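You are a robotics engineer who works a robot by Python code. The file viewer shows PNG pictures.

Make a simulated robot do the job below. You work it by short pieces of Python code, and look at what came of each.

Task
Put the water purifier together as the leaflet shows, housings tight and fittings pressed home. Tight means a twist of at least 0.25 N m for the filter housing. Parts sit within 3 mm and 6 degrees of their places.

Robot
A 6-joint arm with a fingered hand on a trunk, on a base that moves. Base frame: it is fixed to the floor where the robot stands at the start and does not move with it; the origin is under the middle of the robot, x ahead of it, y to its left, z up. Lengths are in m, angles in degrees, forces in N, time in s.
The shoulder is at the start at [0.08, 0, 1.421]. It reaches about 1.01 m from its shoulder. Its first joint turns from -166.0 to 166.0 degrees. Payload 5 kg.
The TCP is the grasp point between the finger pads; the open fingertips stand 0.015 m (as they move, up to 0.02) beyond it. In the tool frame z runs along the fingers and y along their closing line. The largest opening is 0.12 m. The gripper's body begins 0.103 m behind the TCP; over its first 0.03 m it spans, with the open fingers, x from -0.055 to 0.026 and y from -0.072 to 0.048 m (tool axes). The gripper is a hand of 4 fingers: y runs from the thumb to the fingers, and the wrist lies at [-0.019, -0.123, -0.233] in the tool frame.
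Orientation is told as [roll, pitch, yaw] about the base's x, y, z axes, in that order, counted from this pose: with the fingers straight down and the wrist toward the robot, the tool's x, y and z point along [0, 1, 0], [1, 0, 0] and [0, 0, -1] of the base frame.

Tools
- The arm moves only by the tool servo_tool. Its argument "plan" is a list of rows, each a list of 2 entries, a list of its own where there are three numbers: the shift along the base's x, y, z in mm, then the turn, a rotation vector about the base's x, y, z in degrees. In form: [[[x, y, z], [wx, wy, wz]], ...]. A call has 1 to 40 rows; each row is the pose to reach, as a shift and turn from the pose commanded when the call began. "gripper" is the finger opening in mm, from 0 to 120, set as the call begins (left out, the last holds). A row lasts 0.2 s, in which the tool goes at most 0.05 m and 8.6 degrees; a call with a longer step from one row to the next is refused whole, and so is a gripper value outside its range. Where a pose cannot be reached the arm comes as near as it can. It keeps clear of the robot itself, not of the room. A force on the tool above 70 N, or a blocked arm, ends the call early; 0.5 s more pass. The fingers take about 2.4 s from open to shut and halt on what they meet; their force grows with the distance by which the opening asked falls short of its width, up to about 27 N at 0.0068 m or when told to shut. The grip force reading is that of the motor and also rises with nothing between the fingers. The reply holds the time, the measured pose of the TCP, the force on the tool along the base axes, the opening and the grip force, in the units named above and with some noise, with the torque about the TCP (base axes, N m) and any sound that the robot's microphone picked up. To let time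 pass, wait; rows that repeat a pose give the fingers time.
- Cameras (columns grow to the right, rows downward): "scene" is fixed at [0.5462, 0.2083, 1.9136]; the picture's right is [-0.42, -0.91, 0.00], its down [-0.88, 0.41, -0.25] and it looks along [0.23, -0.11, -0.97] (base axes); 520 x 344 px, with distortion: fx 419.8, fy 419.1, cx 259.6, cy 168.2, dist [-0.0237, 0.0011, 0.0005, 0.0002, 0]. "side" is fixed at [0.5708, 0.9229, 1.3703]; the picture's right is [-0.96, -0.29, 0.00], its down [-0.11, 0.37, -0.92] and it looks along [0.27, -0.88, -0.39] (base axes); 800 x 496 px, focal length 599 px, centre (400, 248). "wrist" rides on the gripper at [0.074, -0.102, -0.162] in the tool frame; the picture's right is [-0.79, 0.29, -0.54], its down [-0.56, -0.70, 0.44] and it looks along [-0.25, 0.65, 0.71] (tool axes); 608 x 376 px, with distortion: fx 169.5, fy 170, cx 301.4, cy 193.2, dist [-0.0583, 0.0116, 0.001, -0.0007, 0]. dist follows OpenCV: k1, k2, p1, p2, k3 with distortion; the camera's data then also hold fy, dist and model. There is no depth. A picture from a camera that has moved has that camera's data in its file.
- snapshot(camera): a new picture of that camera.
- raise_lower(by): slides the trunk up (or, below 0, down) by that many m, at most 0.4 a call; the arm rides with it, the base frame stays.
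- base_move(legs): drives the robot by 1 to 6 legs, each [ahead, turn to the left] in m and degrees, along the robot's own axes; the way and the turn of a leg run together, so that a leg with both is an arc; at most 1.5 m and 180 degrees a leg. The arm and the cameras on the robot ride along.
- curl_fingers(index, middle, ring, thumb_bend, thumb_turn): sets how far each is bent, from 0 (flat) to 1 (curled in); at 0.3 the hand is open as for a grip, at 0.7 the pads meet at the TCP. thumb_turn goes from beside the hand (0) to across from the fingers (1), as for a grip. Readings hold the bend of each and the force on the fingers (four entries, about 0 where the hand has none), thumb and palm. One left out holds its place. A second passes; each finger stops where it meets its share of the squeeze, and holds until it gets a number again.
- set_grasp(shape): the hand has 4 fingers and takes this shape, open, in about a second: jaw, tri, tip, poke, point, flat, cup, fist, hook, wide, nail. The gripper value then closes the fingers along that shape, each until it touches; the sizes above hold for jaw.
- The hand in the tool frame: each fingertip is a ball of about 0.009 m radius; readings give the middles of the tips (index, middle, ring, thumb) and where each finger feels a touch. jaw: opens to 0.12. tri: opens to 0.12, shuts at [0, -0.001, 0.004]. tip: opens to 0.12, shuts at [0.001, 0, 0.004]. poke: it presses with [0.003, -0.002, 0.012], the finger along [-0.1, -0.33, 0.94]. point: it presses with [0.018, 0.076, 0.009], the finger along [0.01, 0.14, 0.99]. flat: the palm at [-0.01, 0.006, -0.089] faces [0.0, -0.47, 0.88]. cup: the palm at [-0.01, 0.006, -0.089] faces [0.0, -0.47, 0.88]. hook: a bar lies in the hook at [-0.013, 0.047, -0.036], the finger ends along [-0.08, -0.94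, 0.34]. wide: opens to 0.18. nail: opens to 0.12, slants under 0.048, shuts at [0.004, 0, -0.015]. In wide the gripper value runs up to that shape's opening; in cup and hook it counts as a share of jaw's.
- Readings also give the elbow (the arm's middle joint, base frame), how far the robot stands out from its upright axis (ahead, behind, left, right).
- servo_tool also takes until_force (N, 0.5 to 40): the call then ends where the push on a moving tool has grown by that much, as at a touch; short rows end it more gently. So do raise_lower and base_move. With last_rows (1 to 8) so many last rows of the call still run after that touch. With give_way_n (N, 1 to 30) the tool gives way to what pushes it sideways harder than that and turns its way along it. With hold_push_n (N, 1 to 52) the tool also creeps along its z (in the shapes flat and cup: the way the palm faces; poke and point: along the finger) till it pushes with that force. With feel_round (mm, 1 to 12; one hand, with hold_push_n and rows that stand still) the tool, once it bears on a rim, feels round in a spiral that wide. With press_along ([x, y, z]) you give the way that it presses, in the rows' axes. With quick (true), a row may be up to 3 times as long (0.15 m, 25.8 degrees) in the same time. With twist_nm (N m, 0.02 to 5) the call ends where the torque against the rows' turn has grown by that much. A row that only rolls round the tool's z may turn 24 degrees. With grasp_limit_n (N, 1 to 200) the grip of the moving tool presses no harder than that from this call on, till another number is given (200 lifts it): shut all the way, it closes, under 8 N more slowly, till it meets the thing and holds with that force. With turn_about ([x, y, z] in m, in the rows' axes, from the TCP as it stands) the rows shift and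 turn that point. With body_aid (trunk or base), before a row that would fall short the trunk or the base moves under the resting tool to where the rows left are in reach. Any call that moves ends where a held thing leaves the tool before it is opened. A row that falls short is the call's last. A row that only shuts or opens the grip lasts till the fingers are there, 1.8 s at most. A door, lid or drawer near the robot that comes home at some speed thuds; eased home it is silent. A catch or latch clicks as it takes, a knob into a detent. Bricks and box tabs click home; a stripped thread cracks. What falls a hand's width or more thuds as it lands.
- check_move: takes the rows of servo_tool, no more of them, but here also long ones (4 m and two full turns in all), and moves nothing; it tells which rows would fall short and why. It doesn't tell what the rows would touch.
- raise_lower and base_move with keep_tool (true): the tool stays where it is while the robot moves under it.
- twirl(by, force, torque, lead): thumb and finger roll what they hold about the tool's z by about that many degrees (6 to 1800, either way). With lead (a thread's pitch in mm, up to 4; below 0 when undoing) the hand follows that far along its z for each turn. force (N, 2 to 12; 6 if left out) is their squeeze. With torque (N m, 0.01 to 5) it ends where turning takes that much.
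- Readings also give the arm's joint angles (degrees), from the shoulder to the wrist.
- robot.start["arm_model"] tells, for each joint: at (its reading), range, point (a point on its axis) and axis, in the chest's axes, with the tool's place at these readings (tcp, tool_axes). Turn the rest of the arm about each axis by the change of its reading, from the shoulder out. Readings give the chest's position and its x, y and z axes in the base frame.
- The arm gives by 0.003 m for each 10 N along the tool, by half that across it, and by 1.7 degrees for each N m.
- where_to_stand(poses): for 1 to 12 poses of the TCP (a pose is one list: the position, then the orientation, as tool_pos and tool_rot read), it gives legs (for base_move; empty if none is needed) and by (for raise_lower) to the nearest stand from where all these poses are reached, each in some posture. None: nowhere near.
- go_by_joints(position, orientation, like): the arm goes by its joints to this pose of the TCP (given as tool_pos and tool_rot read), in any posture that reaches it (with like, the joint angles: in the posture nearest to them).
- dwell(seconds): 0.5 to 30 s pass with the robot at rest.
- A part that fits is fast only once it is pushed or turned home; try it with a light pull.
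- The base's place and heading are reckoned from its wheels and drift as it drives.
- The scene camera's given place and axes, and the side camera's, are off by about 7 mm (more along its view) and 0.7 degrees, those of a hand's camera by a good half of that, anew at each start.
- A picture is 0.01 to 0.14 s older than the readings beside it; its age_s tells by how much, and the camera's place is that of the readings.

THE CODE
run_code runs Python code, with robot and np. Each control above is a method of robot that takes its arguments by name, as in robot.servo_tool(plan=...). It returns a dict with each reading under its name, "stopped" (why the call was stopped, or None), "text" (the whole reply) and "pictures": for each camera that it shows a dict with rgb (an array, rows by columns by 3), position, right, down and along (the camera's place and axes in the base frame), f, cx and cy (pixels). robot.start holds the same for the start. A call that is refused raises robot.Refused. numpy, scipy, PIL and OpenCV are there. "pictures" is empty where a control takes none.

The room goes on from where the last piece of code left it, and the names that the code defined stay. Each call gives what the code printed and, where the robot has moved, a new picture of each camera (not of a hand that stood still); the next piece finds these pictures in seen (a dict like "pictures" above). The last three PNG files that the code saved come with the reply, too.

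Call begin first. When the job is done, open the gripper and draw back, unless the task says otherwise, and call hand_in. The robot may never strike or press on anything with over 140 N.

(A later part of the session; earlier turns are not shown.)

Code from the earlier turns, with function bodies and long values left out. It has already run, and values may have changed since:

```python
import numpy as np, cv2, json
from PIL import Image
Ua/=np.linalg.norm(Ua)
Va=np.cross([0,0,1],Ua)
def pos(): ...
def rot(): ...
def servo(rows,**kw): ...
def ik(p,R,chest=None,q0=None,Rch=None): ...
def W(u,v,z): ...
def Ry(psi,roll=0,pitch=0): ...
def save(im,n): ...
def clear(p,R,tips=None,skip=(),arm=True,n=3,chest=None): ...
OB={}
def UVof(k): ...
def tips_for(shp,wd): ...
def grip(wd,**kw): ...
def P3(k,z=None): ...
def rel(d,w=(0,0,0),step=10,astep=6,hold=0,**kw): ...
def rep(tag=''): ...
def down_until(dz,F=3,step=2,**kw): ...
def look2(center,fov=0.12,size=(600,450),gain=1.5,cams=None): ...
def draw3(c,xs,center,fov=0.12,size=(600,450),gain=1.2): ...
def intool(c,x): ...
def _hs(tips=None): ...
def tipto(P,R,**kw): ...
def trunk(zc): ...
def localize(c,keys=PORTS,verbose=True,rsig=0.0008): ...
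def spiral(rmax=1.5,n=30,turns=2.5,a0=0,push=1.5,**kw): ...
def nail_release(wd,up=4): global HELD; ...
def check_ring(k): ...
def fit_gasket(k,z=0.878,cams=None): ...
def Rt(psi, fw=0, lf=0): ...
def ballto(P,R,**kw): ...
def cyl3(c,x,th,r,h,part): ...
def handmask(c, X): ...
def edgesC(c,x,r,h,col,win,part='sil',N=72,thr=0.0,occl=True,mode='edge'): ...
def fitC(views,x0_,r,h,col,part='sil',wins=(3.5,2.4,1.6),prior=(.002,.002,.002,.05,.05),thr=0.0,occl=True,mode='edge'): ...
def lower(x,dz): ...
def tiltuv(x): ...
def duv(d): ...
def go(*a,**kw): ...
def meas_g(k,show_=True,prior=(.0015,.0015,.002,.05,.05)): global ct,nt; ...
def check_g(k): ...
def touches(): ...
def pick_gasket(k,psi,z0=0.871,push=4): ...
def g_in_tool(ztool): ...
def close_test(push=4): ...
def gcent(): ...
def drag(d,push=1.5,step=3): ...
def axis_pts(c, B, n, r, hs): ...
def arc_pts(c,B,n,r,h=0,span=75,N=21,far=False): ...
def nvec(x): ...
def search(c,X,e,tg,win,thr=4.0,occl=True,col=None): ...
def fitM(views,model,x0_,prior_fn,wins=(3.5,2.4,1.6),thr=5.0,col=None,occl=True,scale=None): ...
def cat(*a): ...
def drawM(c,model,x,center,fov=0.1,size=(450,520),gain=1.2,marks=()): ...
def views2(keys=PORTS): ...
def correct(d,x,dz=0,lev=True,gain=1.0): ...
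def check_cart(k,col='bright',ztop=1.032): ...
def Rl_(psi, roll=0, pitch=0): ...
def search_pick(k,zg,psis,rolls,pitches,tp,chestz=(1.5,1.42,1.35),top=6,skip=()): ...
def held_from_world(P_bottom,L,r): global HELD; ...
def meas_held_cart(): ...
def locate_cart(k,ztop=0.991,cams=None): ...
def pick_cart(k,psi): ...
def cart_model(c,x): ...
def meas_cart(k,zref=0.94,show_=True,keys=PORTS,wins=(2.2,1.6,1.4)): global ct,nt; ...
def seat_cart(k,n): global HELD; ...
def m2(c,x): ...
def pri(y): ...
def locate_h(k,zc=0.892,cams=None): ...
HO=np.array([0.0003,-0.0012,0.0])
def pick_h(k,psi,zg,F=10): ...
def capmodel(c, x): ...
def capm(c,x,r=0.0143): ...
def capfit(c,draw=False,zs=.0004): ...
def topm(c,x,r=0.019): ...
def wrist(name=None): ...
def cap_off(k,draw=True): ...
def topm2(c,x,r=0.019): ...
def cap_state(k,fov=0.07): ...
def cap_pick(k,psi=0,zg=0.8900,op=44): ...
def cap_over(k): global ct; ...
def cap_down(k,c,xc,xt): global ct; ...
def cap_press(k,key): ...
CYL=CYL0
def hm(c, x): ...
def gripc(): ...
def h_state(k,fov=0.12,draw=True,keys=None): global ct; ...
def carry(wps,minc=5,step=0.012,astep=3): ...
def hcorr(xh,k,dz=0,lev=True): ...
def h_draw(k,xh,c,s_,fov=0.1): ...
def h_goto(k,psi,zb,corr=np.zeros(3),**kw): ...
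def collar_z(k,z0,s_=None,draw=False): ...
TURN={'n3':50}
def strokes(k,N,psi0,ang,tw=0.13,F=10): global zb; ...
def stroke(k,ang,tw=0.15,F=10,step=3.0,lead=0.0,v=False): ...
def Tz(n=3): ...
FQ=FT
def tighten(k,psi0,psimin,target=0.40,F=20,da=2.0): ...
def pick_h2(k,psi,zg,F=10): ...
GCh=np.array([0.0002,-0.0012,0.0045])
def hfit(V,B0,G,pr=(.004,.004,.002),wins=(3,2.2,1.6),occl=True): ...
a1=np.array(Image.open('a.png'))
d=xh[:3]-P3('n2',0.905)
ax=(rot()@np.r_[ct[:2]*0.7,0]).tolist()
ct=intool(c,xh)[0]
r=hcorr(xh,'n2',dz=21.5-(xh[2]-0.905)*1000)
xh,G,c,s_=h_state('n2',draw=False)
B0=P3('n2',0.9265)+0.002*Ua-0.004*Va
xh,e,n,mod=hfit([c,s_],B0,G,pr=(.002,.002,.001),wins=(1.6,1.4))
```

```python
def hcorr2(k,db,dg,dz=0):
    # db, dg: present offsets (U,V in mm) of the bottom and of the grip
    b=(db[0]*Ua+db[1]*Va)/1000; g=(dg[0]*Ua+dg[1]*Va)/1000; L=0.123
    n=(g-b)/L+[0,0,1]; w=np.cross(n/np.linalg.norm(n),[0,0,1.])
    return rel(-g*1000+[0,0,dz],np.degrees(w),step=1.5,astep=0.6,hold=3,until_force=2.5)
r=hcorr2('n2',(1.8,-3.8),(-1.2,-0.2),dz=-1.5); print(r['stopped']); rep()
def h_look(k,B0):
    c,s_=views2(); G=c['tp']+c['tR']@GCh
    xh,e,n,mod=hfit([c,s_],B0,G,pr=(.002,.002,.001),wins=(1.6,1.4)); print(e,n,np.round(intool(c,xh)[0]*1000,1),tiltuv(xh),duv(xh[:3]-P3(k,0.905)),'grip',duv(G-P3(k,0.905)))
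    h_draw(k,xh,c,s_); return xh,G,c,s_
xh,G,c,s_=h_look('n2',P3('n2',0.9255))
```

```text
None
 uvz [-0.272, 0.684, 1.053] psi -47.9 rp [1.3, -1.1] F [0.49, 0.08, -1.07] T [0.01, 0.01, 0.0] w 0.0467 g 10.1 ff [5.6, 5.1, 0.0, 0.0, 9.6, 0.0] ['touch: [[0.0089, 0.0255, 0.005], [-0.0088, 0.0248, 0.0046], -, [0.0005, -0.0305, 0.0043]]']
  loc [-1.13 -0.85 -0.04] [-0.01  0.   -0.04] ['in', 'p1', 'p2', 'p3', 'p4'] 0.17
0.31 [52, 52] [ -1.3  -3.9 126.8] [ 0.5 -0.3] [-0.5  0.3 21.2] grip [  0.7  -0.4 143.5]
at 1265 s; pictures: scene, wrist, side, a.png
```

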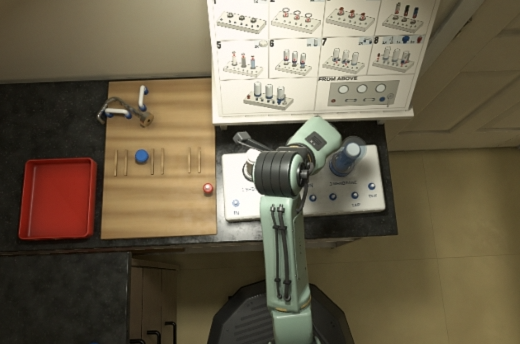

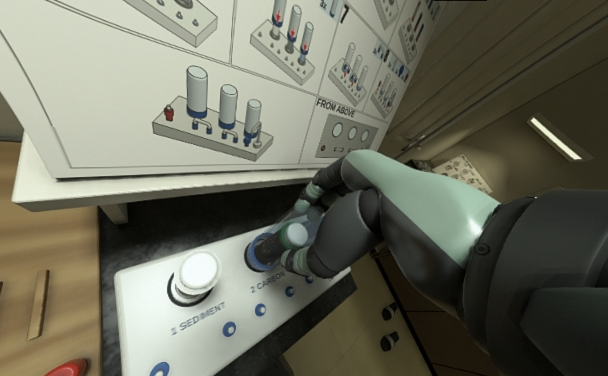

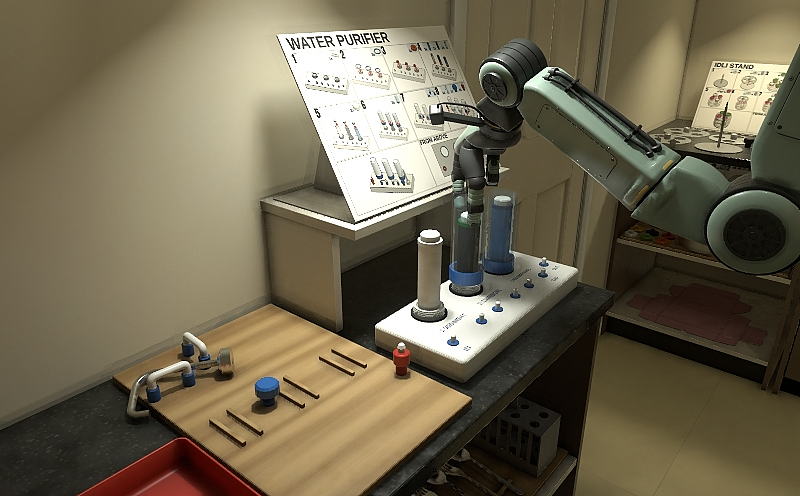

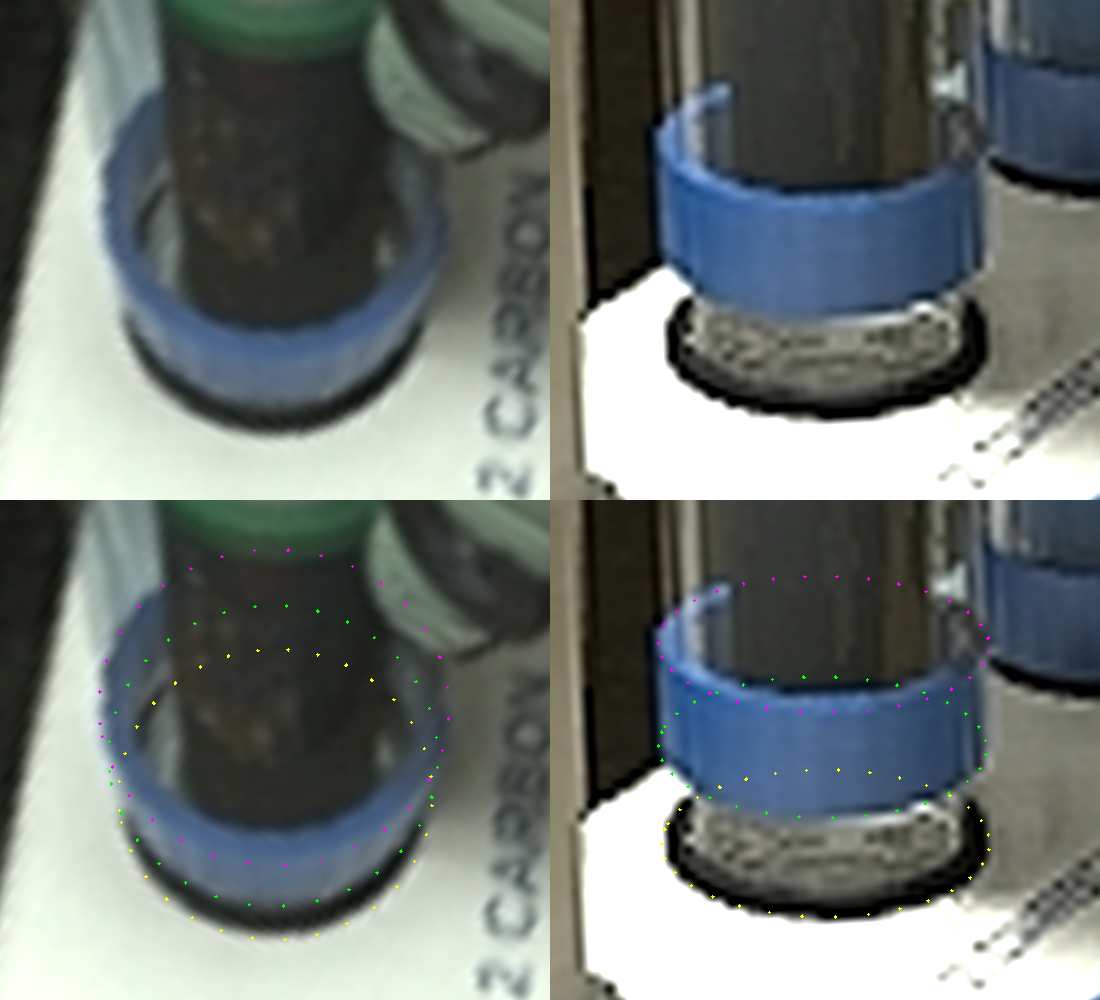

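```python
z0=pos()[2]; r=down_until(14,F=3,step=0.8); print(r['stopped'],(pos()[2]-z0)*1000); FQ(); print(gripc())
xh,G,c,s_=h_look('n2',P3('n2',0.9262+pos()[2]-z0))
```

```text
stopped in row 11: the force on the tool changed by as much as was asked; the commanded pose now lies on the row's line, as far along as the tool got -7.699999999999818
F uvz [ 1.65 -0.09 -2.65] T [-0.03  0.01 -0.01] pos [  2.1   1.6 140.4] psi -48.0 [1.2, -1.0] ff [5.7, 6.1, 0.1, 0.1, 9.1] []
[-0.0006 -0.0015  0.0049]
  loc [-0.48  0.79  0.59] [ 0.    0.   -0.01] ['in', 'p1', 'p2', 'p3', 'p4'] 0.15
0.45 [47, 51] [ -0.9  -5.2 127.1] [1.1 0.1] [-2.3 -0.6 13.3] grip [  0.1  -0.4 135.9]
at 1268 s; pictures: scene, wrist, side, a.png
```

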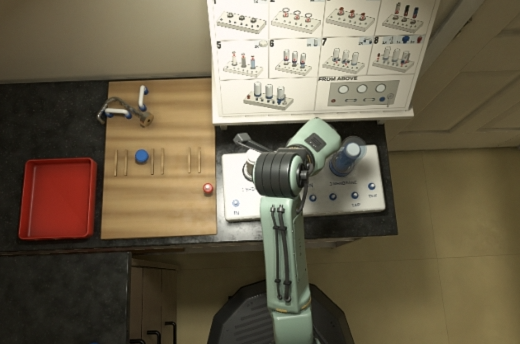

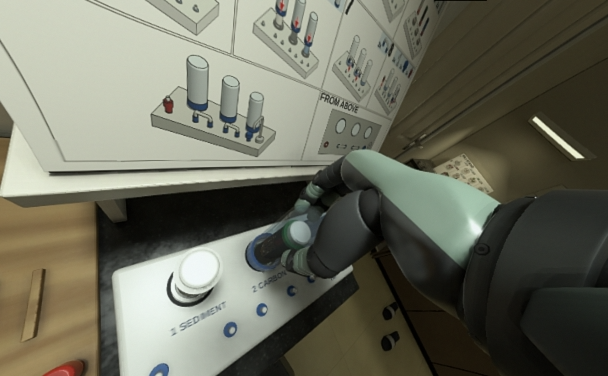

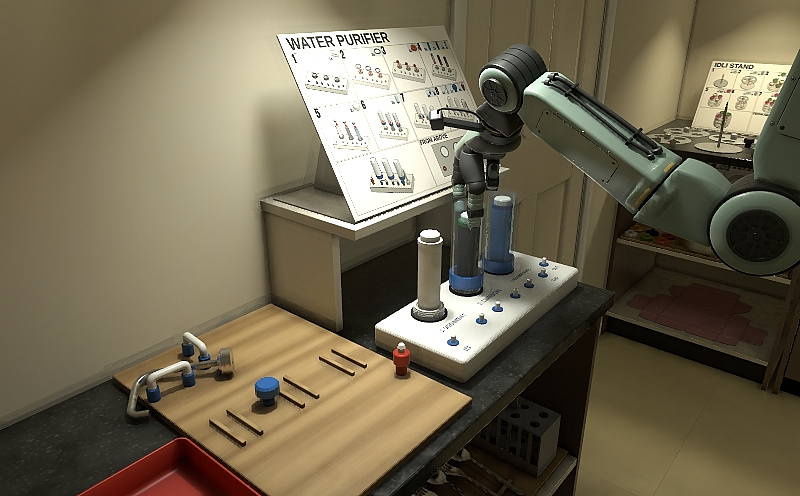

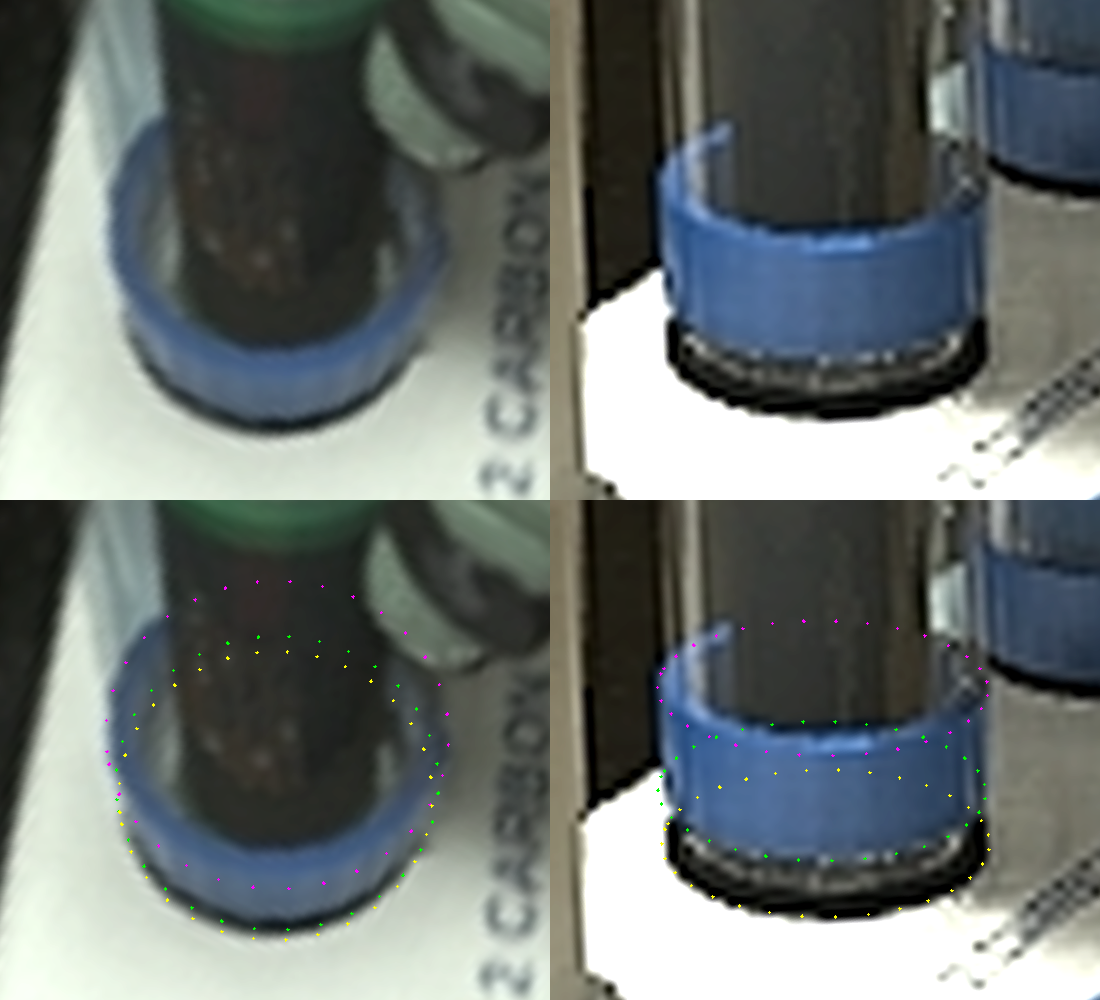

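```python
HELD=[]; CYL['cg'][2]=0.028; CYL['cg'][4]=1.066
for psi in (-44,-70,-88): print(psi,clear(P3('n2',1.034),Ry(psi),tips=tips_for('tri',63),skip=('cg',)),clear(P3('n2',1.045),Ry(psi),tips=tips_for('tri',63),skip=('cg',))[1])
r=stroke('n2',-36,tw=0.13); TURN['n2']=36; zb=0.9175
r=strokes('n2',11,-44,-43)
```

```text
-44 ([(8, 'shelf'), (19, 'leaf'), (21, 'cb')], ([11.0, 3.0, 0.0, 115.0, -25.0, -90.0, 39.0], 0.0)) ([11.0, 3.0, 0.0, 116.0, -25.0, -92.0, 38.0], 0.0)
-70 ([(13, 'cb'), (28, 'shelf'), (37, 'cw')], ([6.0, 9.0, 0.0, 108.0, -37.0, -103.0, 64.0], 0.0)) ([6.0, 9.0, 0.0, 109.0, -37.0, -105.0, 62.0], 0.0)
-88 ([(14, 'cb'), (32, 'cw'), (44, 'leaf')], ([5.0, 14.0, 0.0, 101.0, -40.0, -113.0, 79.0], 0.0)) ([5.0, 14.0, 0.0, 102.0, -41.0, -114.0, 78.0], 0.0)
  grip [-0.6 -1.5  4.9] turned -36.1 F [-2.6, -1.7, -0.6] T [0.0, 0.03, 0.04] None []
  grip [ 0.  -0.2  4.8] turned -43.2 F [-0.7, 0.2, 0.2] T [-0.02, 0.0, 0.01] None []
== total 79 collar 11.91 -1.13 0.19
  grip [ 1.  -0.6  3.7] turned -42.9 F [0.5, 0.5, 0.0] T [-0.05, -0.01, 0.01] None []
== total 122 collar 11.54 -1.23 0.18
  grip [ 2.8 -1.3  4.3] turned -42.7 F [-3.0, -0.3, -3.1] T [-0.04, 0.03, 0.0] None []
== total 165 collar 11.09 -1.34 0.04
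  grip [ 1.  -0.8  4.5] turned -42.5 F [-1.8, -2.4, -0.4] T [-0.03, 0.04, 0.06] None []
== total 208 collar 10.77 -1.45 0.18
  grip [-1.3 -0.7  4.3] turned -42.7 F [-0.2, -0.2, -0.2] T [0.0, 0.02, 0.01] None []
== total 250 collar 10.16 -1.26 0.22
  grip [-1.5 -0.5  4.2] turned -43.0 F [0.0, -1.0, 0.5] T [0.04, 0.0, 0.05] None []
== total 294 collar 10.18 -1.35 0.2
  grip [ 0.6 -0.4  4.4] turned -43.0 F [-0.4, 0.2, 1.3] T [0.01, -0.06, 0.03] None []
== total 337 collar 9.74 -1.3 0.21
  grip [ 0.1 -0.   4.5] turned -42.8 F [-0.8, 0.9, -0.6] T [0.03, 0.02, 0.05] None []
== total 380 collar 9.41 -1.04 0.26
  grip [-1.6 -0.3  4.3] turned -42.8 F [-1.9, 0.2, -1.4] T [0.02, 0.0, 0.02] None []
== total 422 collar 9.13 -1.08 0.19
  grip [ 1.8 -1.1  3.8] turned -42.9 F [-1.4, -1.4, 0.8] T [-0.08, 0.04, 0.04] None []
== total 465 collar 8.61 -1.33 0.19
  grip [-0.5 -1.1  4.3] turned -42.6 F [-0.7, 2.6, 0.7] T [0.0, -0.01, 0.04] None []
== total 508 collar 8.3 -1.39 0.35
at 1366 s; pictures: scene, wrist, side, a.png
```

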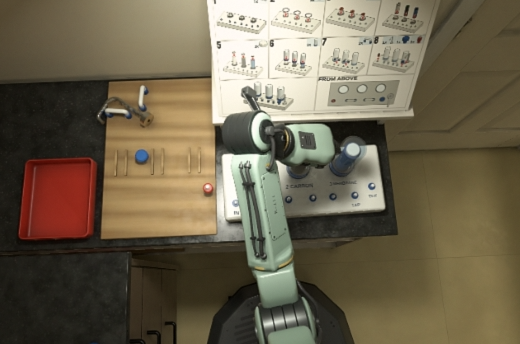

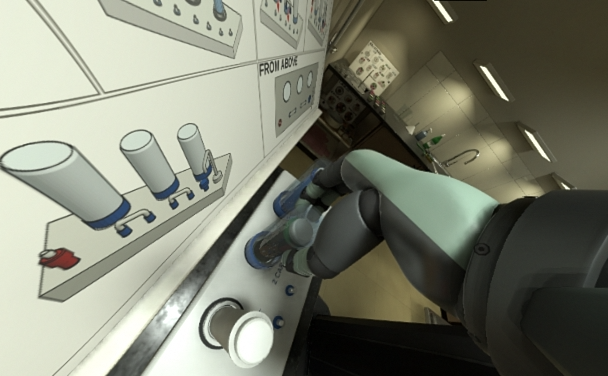

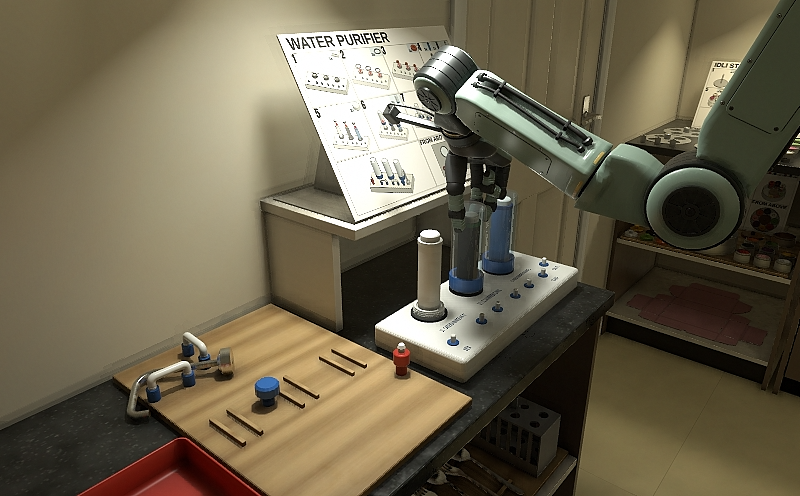

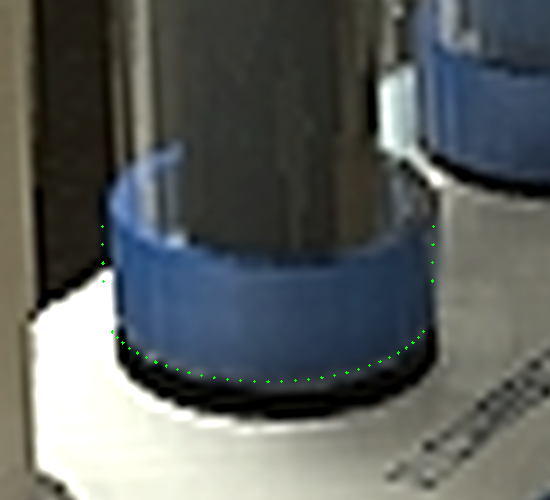

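```python
r=strokes('n2',16,-44,-43)
```

```text
grip [-0.1 -1.5  4.9] turned -43.1 F [-2.9, 1.8, 1.5] T [0.03, -0.03, 0.03] None []
== total 551 collar 6.84 -1.33 0.61
  grip [ 1.  -0.3  4.2] turned -42.5 F [-0.5, 0.1, -0.2] T [0.03, 0.01, 0.03] None []
== total 594 collar 6.62 -1.56 0.45
  grip [1.1 0.  4.3] turned -43.1 F [-1.1, -0.3, 0.7] T [-0.02, 0.0, -0.01] None []
== total 637 collar 5.68 -1.1 0.28
  grip [-0.8 -0.2  4.3] turned -42.9 F [-0.2, 1.0, 0.0] T [-0.02, 0.01, 0.03] None []
== total 680 collar 5.08 -0.82 0.22
  grip [-0.3 -0.1  4. ] turned -42.6 F [0.3, 0.8, -0.4] T [-0.04, -0.03, 0.03] None []
== total 723 collar 4.63 -0.73 0.25
  grip [-0.4 -0.7  3.8] turned -42.8 F [-0.1, 0.5, 0.6] T [0.01, 0.03, 0.06] None []
== total 765 collar 4.8 -0.82 0.37
  grip [ 2.3 -0.1  4.1] turned -42.7 F [2.1, -0.7, 0.4] T [0.0, -0.01, 0.05] None []
== total 808 collar 4.58 -0.89 0.38
  grip [1.6 0.2 4.7] turned -43.0 F [-0.6, -3.5, -0.1] T [-0.02, 0.01, 0.04] None []
== total 851 collar 3.71 -0.7 0.2
  grip [ 0.  -0.5  4.1] turned -42.8 F [-1.6, 0.2, 1.4] T [0.0, 0.01, 0.01] None []
== total 894 collar 3.41 -0.42 0.2
  grip [-1.3 -0.2  4.7] turned -42.7 F [0.3, 0.4, -1.9] T [0.01, -0.04, 0.05] None []
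== total 937 collar 3.0 -0.52 0.21
  grip [ 0.9 -0.6  4.2] turned -42.8 F [2.3, -2.8, 0.0] T [-0.03, 0.02, 0.04] None []
== total 979 collar 3.01 -0.34 0.2
  grip [-0.5 -1.   3.4] turned -42.9 F [-1.2, 1.2, -0.1] T [0.03, 0.0, -0.01] None []
== total 1022 collar 2.89 -0.15 0.22
  grip [-0.1 -0.7  4.4] turned -42.9 F [-0.5, -0.3, -0.1] T [0.05, -0.02, 0.05] None []
== total 1065 collar 2.63 -0.21 0.2
  grip [ 0.1 -0.7  4.5] turned -9.2 F [0.1, 0.1, 0.3] T [-0.02, -0.02, 0.14] stopped in row 4: the torque grew by the amount asked; the commanded pose is now the measured one []
== total 1074 collar 2.5 -0.14 0.21
at 1486 s; pictures: scene, wrist, side, a.png
```

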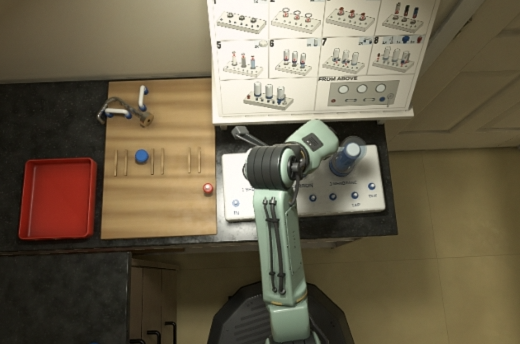

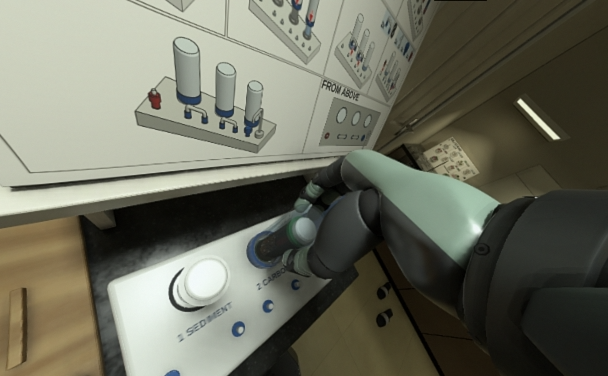

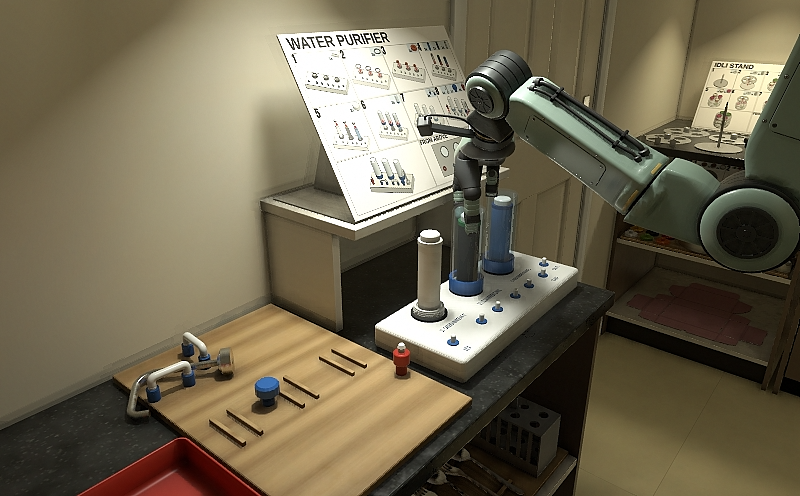

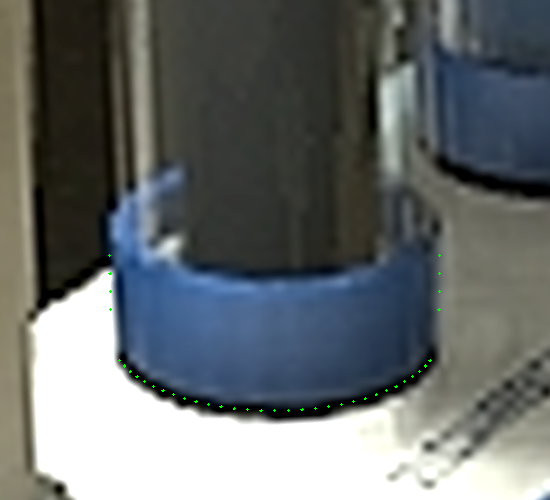

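```python
tighten('n2',-45,-85)
c,s_=views2(); save(look2(P3('n2',0.925),fov=0.12,cams=(c,s_),gain=1.2),'b.png')
grip(64); FQ(); CYL['cg'][2]=0.030; CYL['cg'][4]=1.056
rel([0,0,60],step=8)
go(W(-0.32,0.60,1.12),Ry(-25),step=0.02,gripper=80)
go(W(-0.58,0.50,1.12),Ry(30),step=0.03,astep=5)
print(clear(P3('h3',0.988)-Ry(85)@HO,Ry(85),tips=tips_for('tri',80),skip=('h3',)))
go(P3('h3',1.075),Ry(85),step=0.025,astep=5,hold=2)
x,V=locate_h('h3',0.882,cams=[])
save(np.hstack([draw3(v,[(x,0.0298),(lower(x,0.0205),0.0298),(lower(x,-0.125),0.028)],x[:3]+[0,0,0.05],fov=0.25,size=(600,600),gain=1.5) for v in V]),'a.png')
```

```text
zero -0.015 grip [-0.7 -0.2  3.8] [9.5, 9.9, 0.0, 0.1, 20.0, 0.0]
F uvz [ 0.07 -0.5   0.17] T [-0.05  0.04 -0.02] pos [  1.   -0.6 129.6] psi -45.1 [-0.1, 0.1] ff [9.1, 10.0, 0.1, 0.0, 19.9] []
[(-46.7, 0.14), (-48.4, 0.21), (-50.3, 0.24), (-52.2, 0.28), (-54.0, 0.36), (-56.3, 0.38), (-57.9, 0.39), (-59.9, 0.45)]
held twist 0.463
F uvz [ 0.92 -0.74  0.17] T [ 0.04 -0.01  0.43] pos [  0.5   0.6 129.3] psi -59.8 [0.1, 0.0] ff [10.9, 10.1, 0.0, 0.0, 21.4] []
  loc [ 0.13 -0.33 -0.04] [-0.   -0.   -0.01] ['p1', 'p2', 'p3'] 0.18
F uvz [-0.    0.25 -0.15] T [-0.    0.01 -0.03] pos [  0.7   1.  129.3] psi -60.6 [0.0, -0.1] ff [0.0, 0.0, 0.0, 0.0, 0.0] []
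go [-0.321  0.601  1.12 ] psi -25.2 err [1.3 0.7 0.1] clr (28, 'cg') stop None
go [-0.579  0.5    1.121] psi 30.2 err [ 0.1 -0.9  0.8] clr (52, 'cg') stop None
([(114, 'side'), (238, 'tray'), (242, 'counter')], ([-64.0, -4.0, 0.0, 114.0, 5.0, -74.0, -8.0], 0.0))
go [-0.791  0.269  1.074] psi 85.1 err [-2.   0.9 -0.7] clr (56, 'h3') stop None
h3 [-788.4  266.3  888.3] 0.21 [51]
at 1517 s; pictures: scene, wrist, side, b.png, a.png
```

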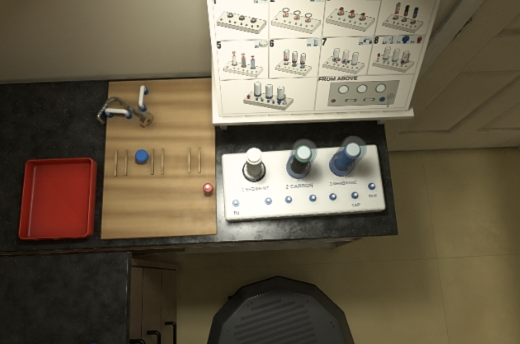

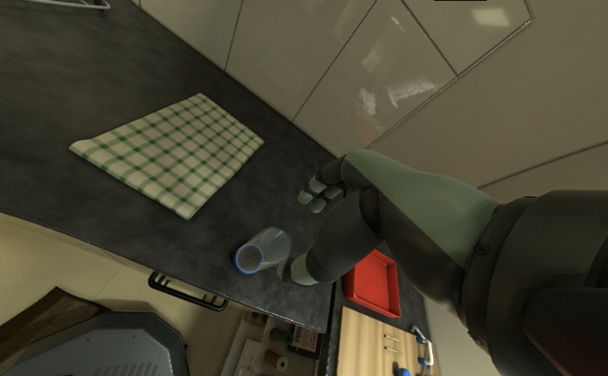

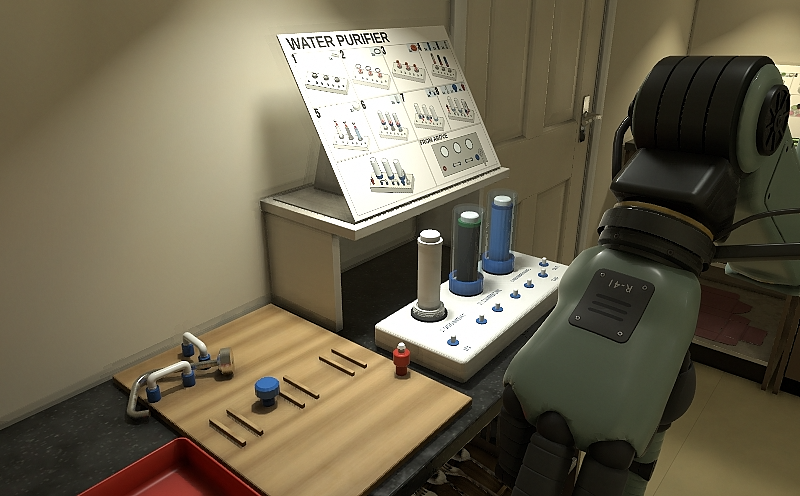

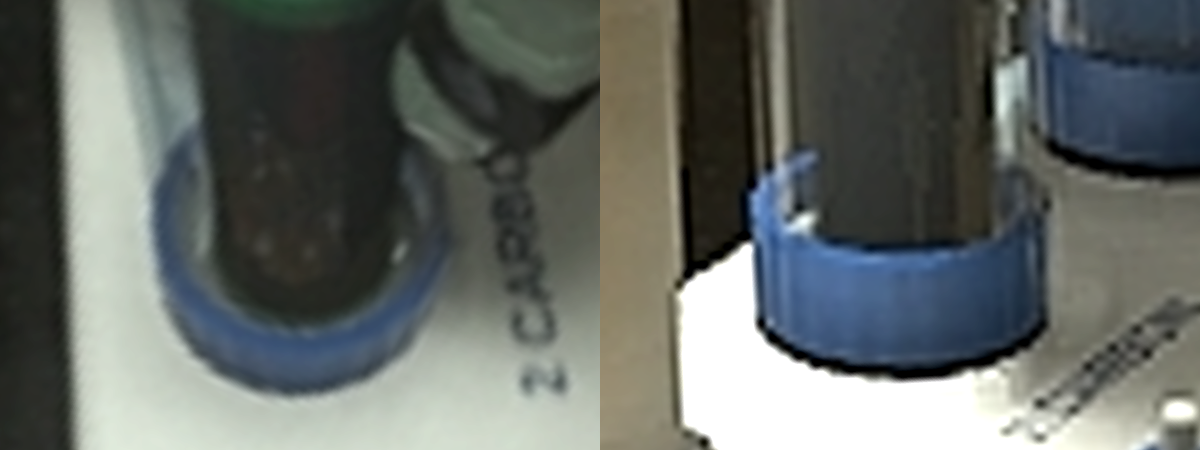

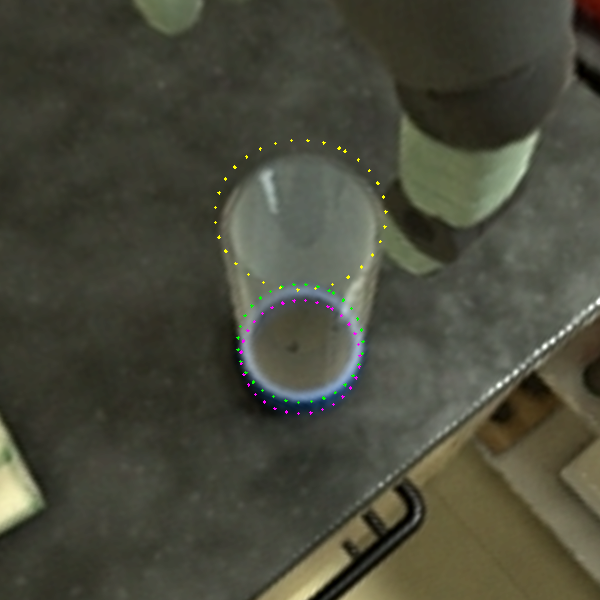

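```python
OB['h3'][:2]=W(-0.7903,0.2686,0)[:2]; CYL['h3'][:2]=UVof('h3')
pick_h2('h3',85,0.987)
rel([0,0,20],step=4); rep(); print(np.round(gripc()*1000,1))
ct=np.array([0.0002,-0.002,0.127]); k=K_='n1'; R=Ry(-15)
wps=[(np.r_[pos()[:2],1.09],rot()),(W(-0.62,0.50,1.11),Ry(40)),(W(-0.40,0.60,1.12),Ry(0)),(W(-0.39,0.615,1.183),Ry(0)),(P3(k,1.057)-R@ct,R)]
for p,R_ in wps: print(ik(p,R_)[:2])
carry(wps,step=0.015,astep=3)
servo([[[0,0,0],[0,0,0]]]*2)
xh,G,c,s_=h_state('n1')
```

```text
go [-0.792  0.27   1.026] psi 85.1 err [ 1.   0.7 -1.5] clr (15, 'h3') stop None
go [-0.79   0.269  0.988] psi 84.5 err [-0.5 -0.3  0.5] clr (113, 'side') stop None
 uvz [-0.79, 0.269, 0.987] psi 84.5 rp [0.0, -0.1] F [0.12, 0.2, 0.27] T [-0.02, 0.01, -0.01] w 0.0492 g 9.9 ff [3.9, 5.8, 0.1, 0.1, 9.3, 0.1] ['touch: [[0.0094, 0.0259, 0.0047], [-0.0099, 0.0272, 0.0043], -, [-0.0012, -0.0296, 0.0038]]']
gripc [-0.3 -0.9  4.1]
 uvz [-0.79, 0.27, 1.007] psi 84.5 rp [0.0, -0.2] F [0.3, -1.3, -0.9] T [-0.03, 0.02, -0.01] w 0.049 g 9.8 ff [3.9, 5.9, 0.1, 0.0, 9.9, 0.0] ['touch: [[0.0103, 0.0253, 0.0049], [-0.009, 0.0262, 0.0053], -, [-0.0011, -0.0288, 0.0045]]']
[-1.3 -1.3  4.4]
(array([-65.,   1.,   0., 127.,   4., -91.,  -5.]), 0.0)
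(array([-29.,  -4.,   0., 137.,  -1., -96.,   1.]), 0.0)
(array([  3.,  -4.,   0., 139.,  -6., -99.,   7.]), 0.0)
(array([   6.,    6.,    0.,  143.,   -5., -112.,    4.]), 0.0)
(array([   3.,   14.,    0.,  131.,  -15., -110.,   15.]), 0.0)
[-0.792  0.269  1.092] 0.049 [3.9, 5.7, 0.0, 0.0, 9.8, 0.0] []
[-0.619  0.501  1.106] 0.0491 [4.6, 6.2, 0.0, 0.0, 9.9, 0.0] []
[-0.398  0.599  1.122] 0.0487 [4.4, 5.6, 0.0, 0.1, 9.9, 0.0] []
[-0.393  0.615  1.183] 0.0487 [4.4, 5.6, 0.0, 0.0, 9.8, 0.0] []
[-0.381  0.686  1.184] 0.0487 [4.5, 5.8, 0.1, 0.1, 9.8, 0.0] []
  loc [ 0.17 -0.3   2.47] [-0.04  0.01  0.08] ['in', 'p1', 'p2', 'p3', 'p4', 'tap', 'out'] 0.15
 h 0.33 [59, 64] tool [  0.1  -0.1 129.3] tilt [ 0.4 -0.3] off [ -1.3   1.7 152.3] grip off [ -0.5   1.  277.1]
at 1536 s; pictures: scene, wrist, side, a.png
```

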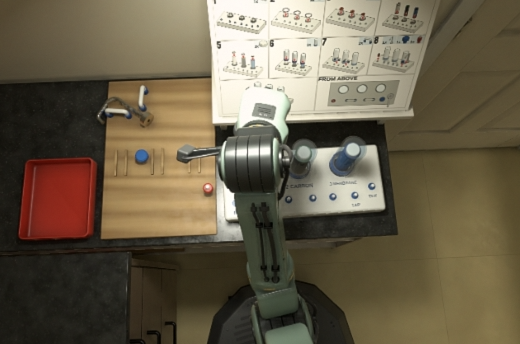

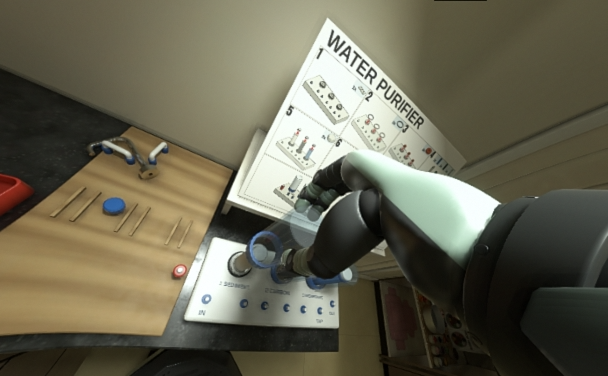

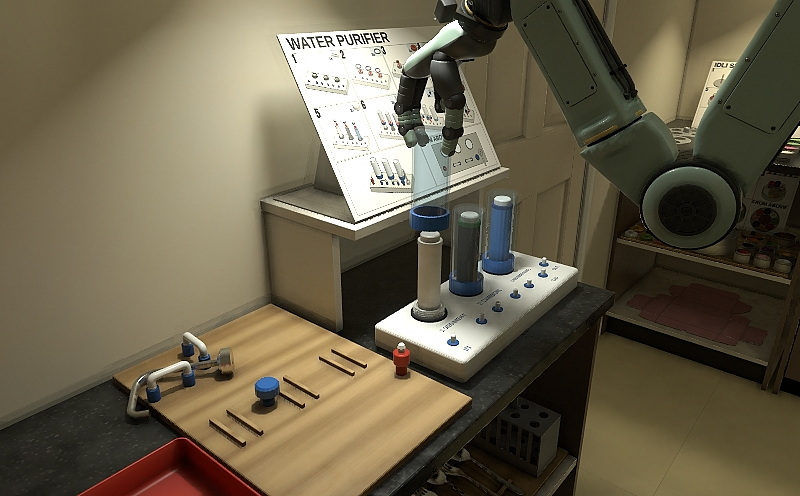

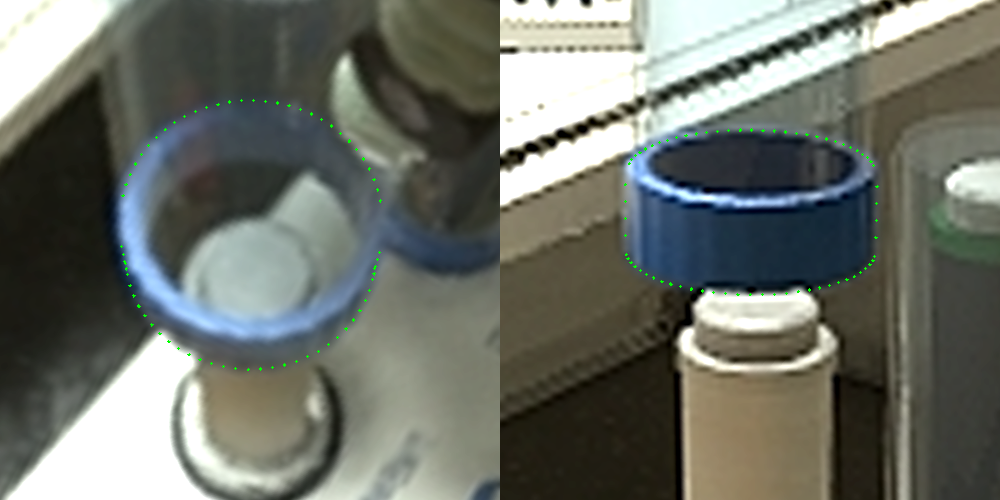

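```python
ct=intool(c,xh)[0]
d=xh[:3]-P3('n1',0.905); rel(np.r_[-d[:2],0]*1000,step=2,hold=2)
r=rel([0,0,-45],step=3,until_force=2.5,hold=2); print(r['stopped'])
n=16; ax=(rot()@np.r_[ct[:2]*0.7,0]).tolist()
r=servo([[[0,0,-25*(i+1)/n],[0,0,-32*(i+1)/n]] for i in range(n)]+[[[0,0,-25],[0,0,-32]]]*2,turn_about=ax,until_force=2.5); print(r['stopped'])
xh,G,c,s_=h_state('n1')
```

```text
None
None
  loc [-0.46 -0.02  0.1 ] [-0.    0.   -0.07] ['in', 'p1', 'p2'] 0.19
 h 0.32 [54, 57] tool [  1.3  -1.2 128.6] tilt [ 0.8 -0.7] off [ 0.2  1.8 81.2] grip off [  2.    0.2 205.3]
at 1545 s; pictures: scene, wrist, side, a.png
```

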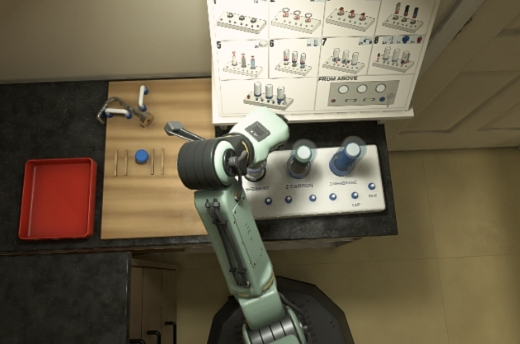

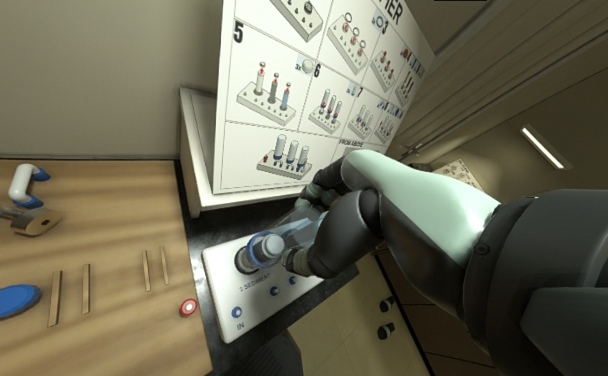

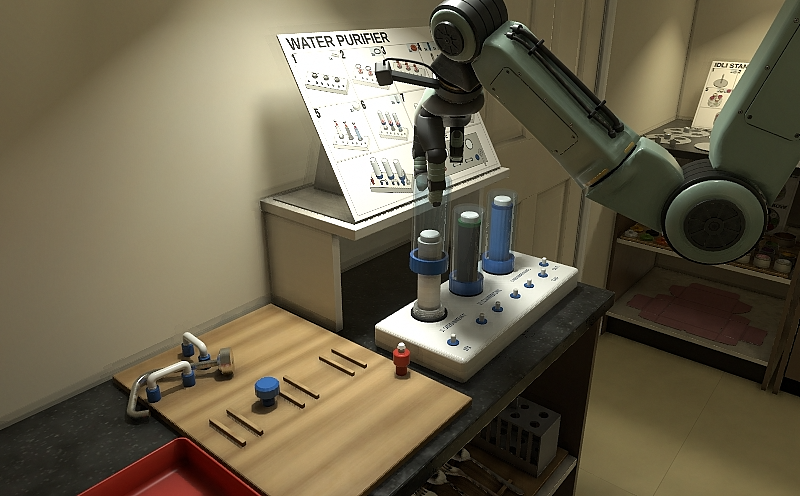

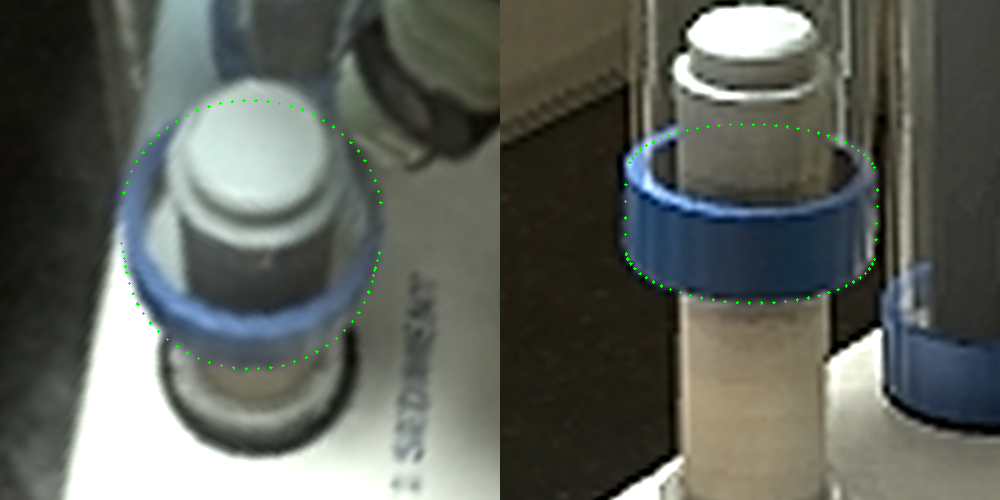

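```python
ct=intool(c,xh)[0]
r=hcorr2('n1',(0.2,1.2),(1.5,0.2),dz=-59.5); print(r['stopped']); rep()
xh,G,c,s_=h_look('n1',P3('n1',0.9267))
```

```text
Traceback (most recent call last):
  File "code177", line 2, in <module>
    r=hcorr2('n1',(0.2,1.2),(1.5,0.2),dz=-59.5); print(r['stopped']); rep()
  File "code170", line 5, in hcorr2
    return rel(-g*1000+[0,0,dz],np.degrees(w),step=1.5,astep=0.6,hold=3,until_force=2.5)
  File "code31", line 6, in rel
    return servo(rows+[rows[-1]]*hold,**kw)
  File "code4", line 23, in servo
    def servo(rows,**kw): return upd(robot.servo_tool(plan=rows,**kw))
                                     ~~~~~~~~~~~~~~~~^^^^^^^^^^^^^^^^
Refused: the rows must be a list of 1 to 40 entries
at 1545 s; pictures: none, as the robot has not moved
```

```python
r=hcorr2('n1',(0.2,1.2),(1.5,0.2),dz=-5); print(r['stopped'])
r=rel([0,0,-54.5],step=3,until_force=2.5,hold=2); print(r['stopped']); rep()
xh,G,c,s_=h_look('n1',P3('n1',0.9267))
```

```text
None
None
 uvz [-0.382, 0.684, 1.056] psi -47.3 rp [-0.3, 0.0] F [-0.14, 0.44, -1.18] T [0.02, 0.0, 0.02] w 0.0484 g 10.3 ff [4.1, 6.7, 0.0, 0.1, 10.3, 0.0] ['touch: [[0.0089, 0.0259, 0.0043], [-0.0101, 0.027, 0.0045], -, [-0.0008, -0.0292, 0.0044]]']
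  loc [-0.24 -0.52 -0.16] [-0.    0.   -0.03] ['in', 'p1', 'p2'] 0.19
0.29 [51, 58] [ -1.3  -2.5 129.2] [-0.2  1.1] [ 0.9 -2.8 21.6] grip [  0.4  -0.3 146.3]
at 1551 s; pictures: scene, wrist, side, a.png
```

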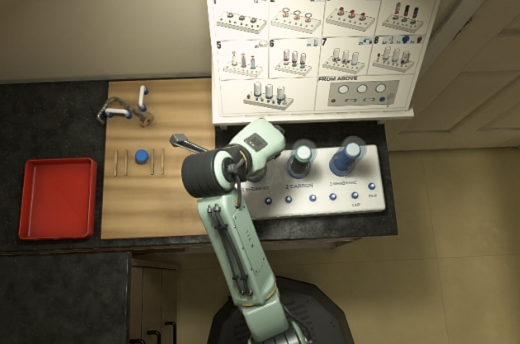

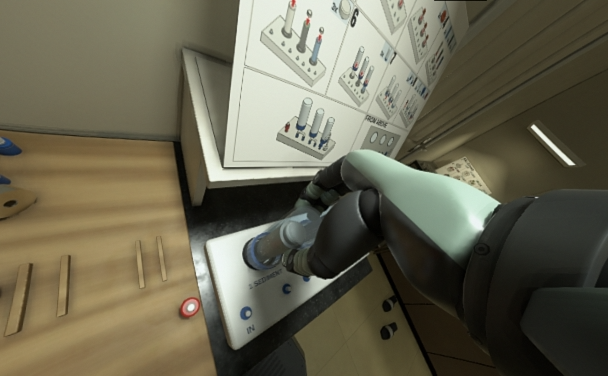

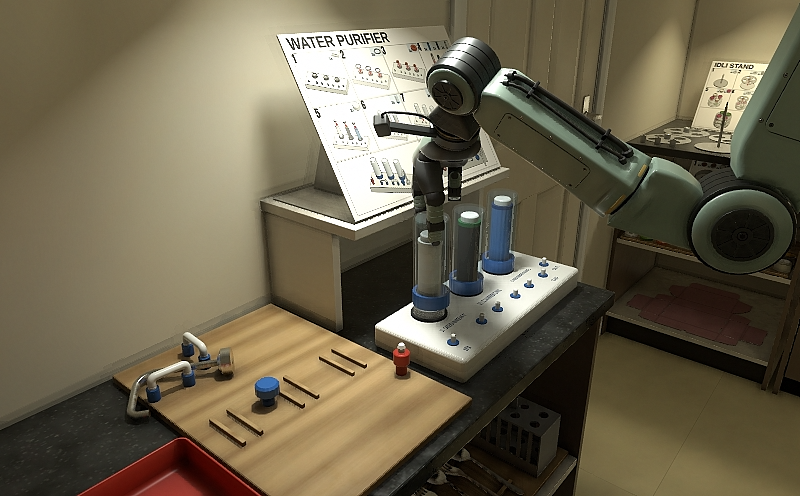

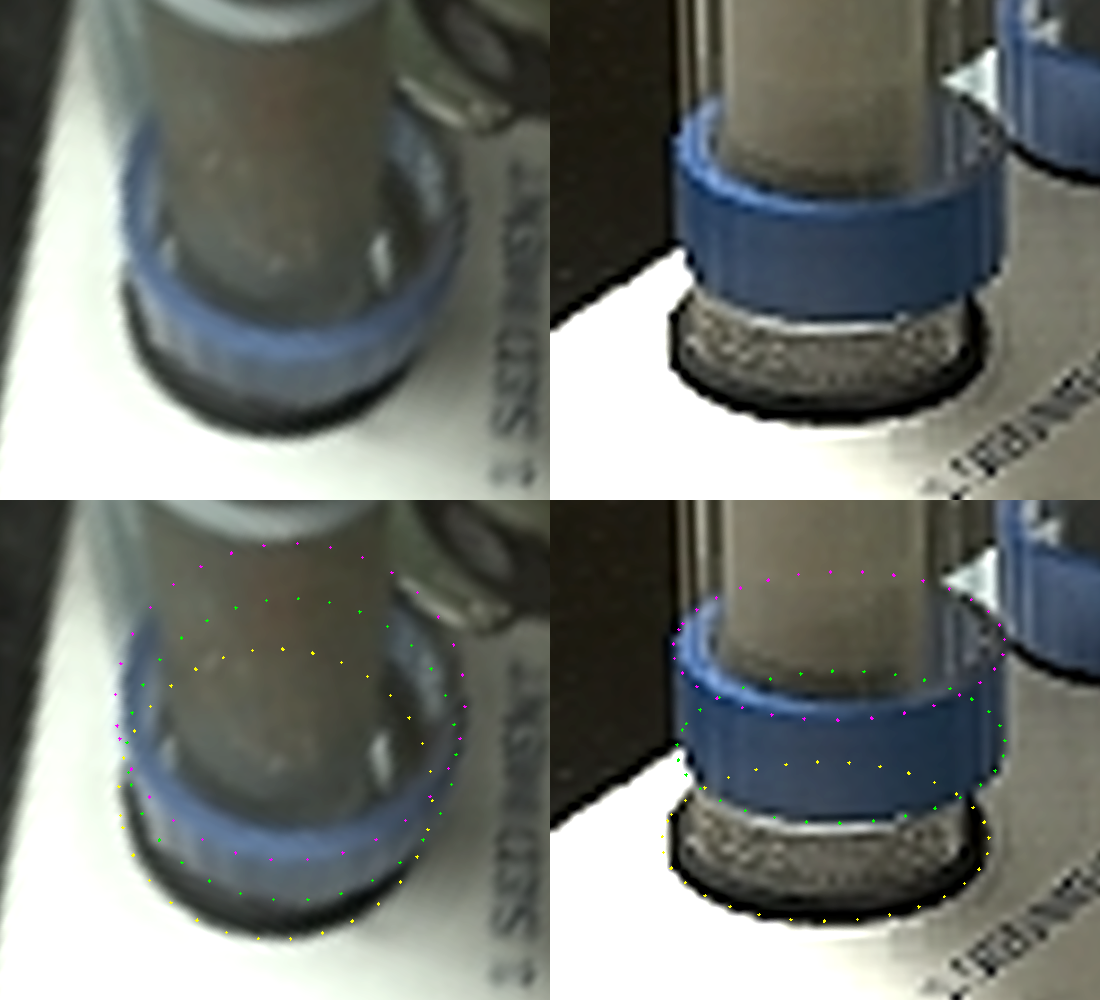

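```python
r=hcorr2('n1',(0.7,-2.8),(0.3,-0.3),dz=-1.5); print(r['stopped']); rep()
xh,G,c,s_=h_look('n1',P3('n1',0.9255))
```

```text
None
 uvz [-0.381, 0.685, 1.054] psi -47.3 rp [0.5, -0.6] F [-0.06, -0.36, -1.02] T [-0.01, 0.03, -0.01] w 0.0483 g 10.0 ff [4.5, 6.1, 0.0, 0.2, 9.9, 0.1] ['touch: [[0.0091, 0.0255, 0.0047], [-0.0099, 0.0256, 0.0051], -, [-0.0007, -0.0286, 0.0039]]']
  loc [-0.51 -0.92  0.29] [-0.01  0.   -0.06] ['in', 'p1', 'p2'] 0.16
0.32 [45, 52] [ -1.   -3.1 128.4] [0.1 0.2] [-0.1 -1.1 21.1] grip [  0.2  -0.5 145. ]
at 1552 s; pictures: scene, wrist, side, a.png
```

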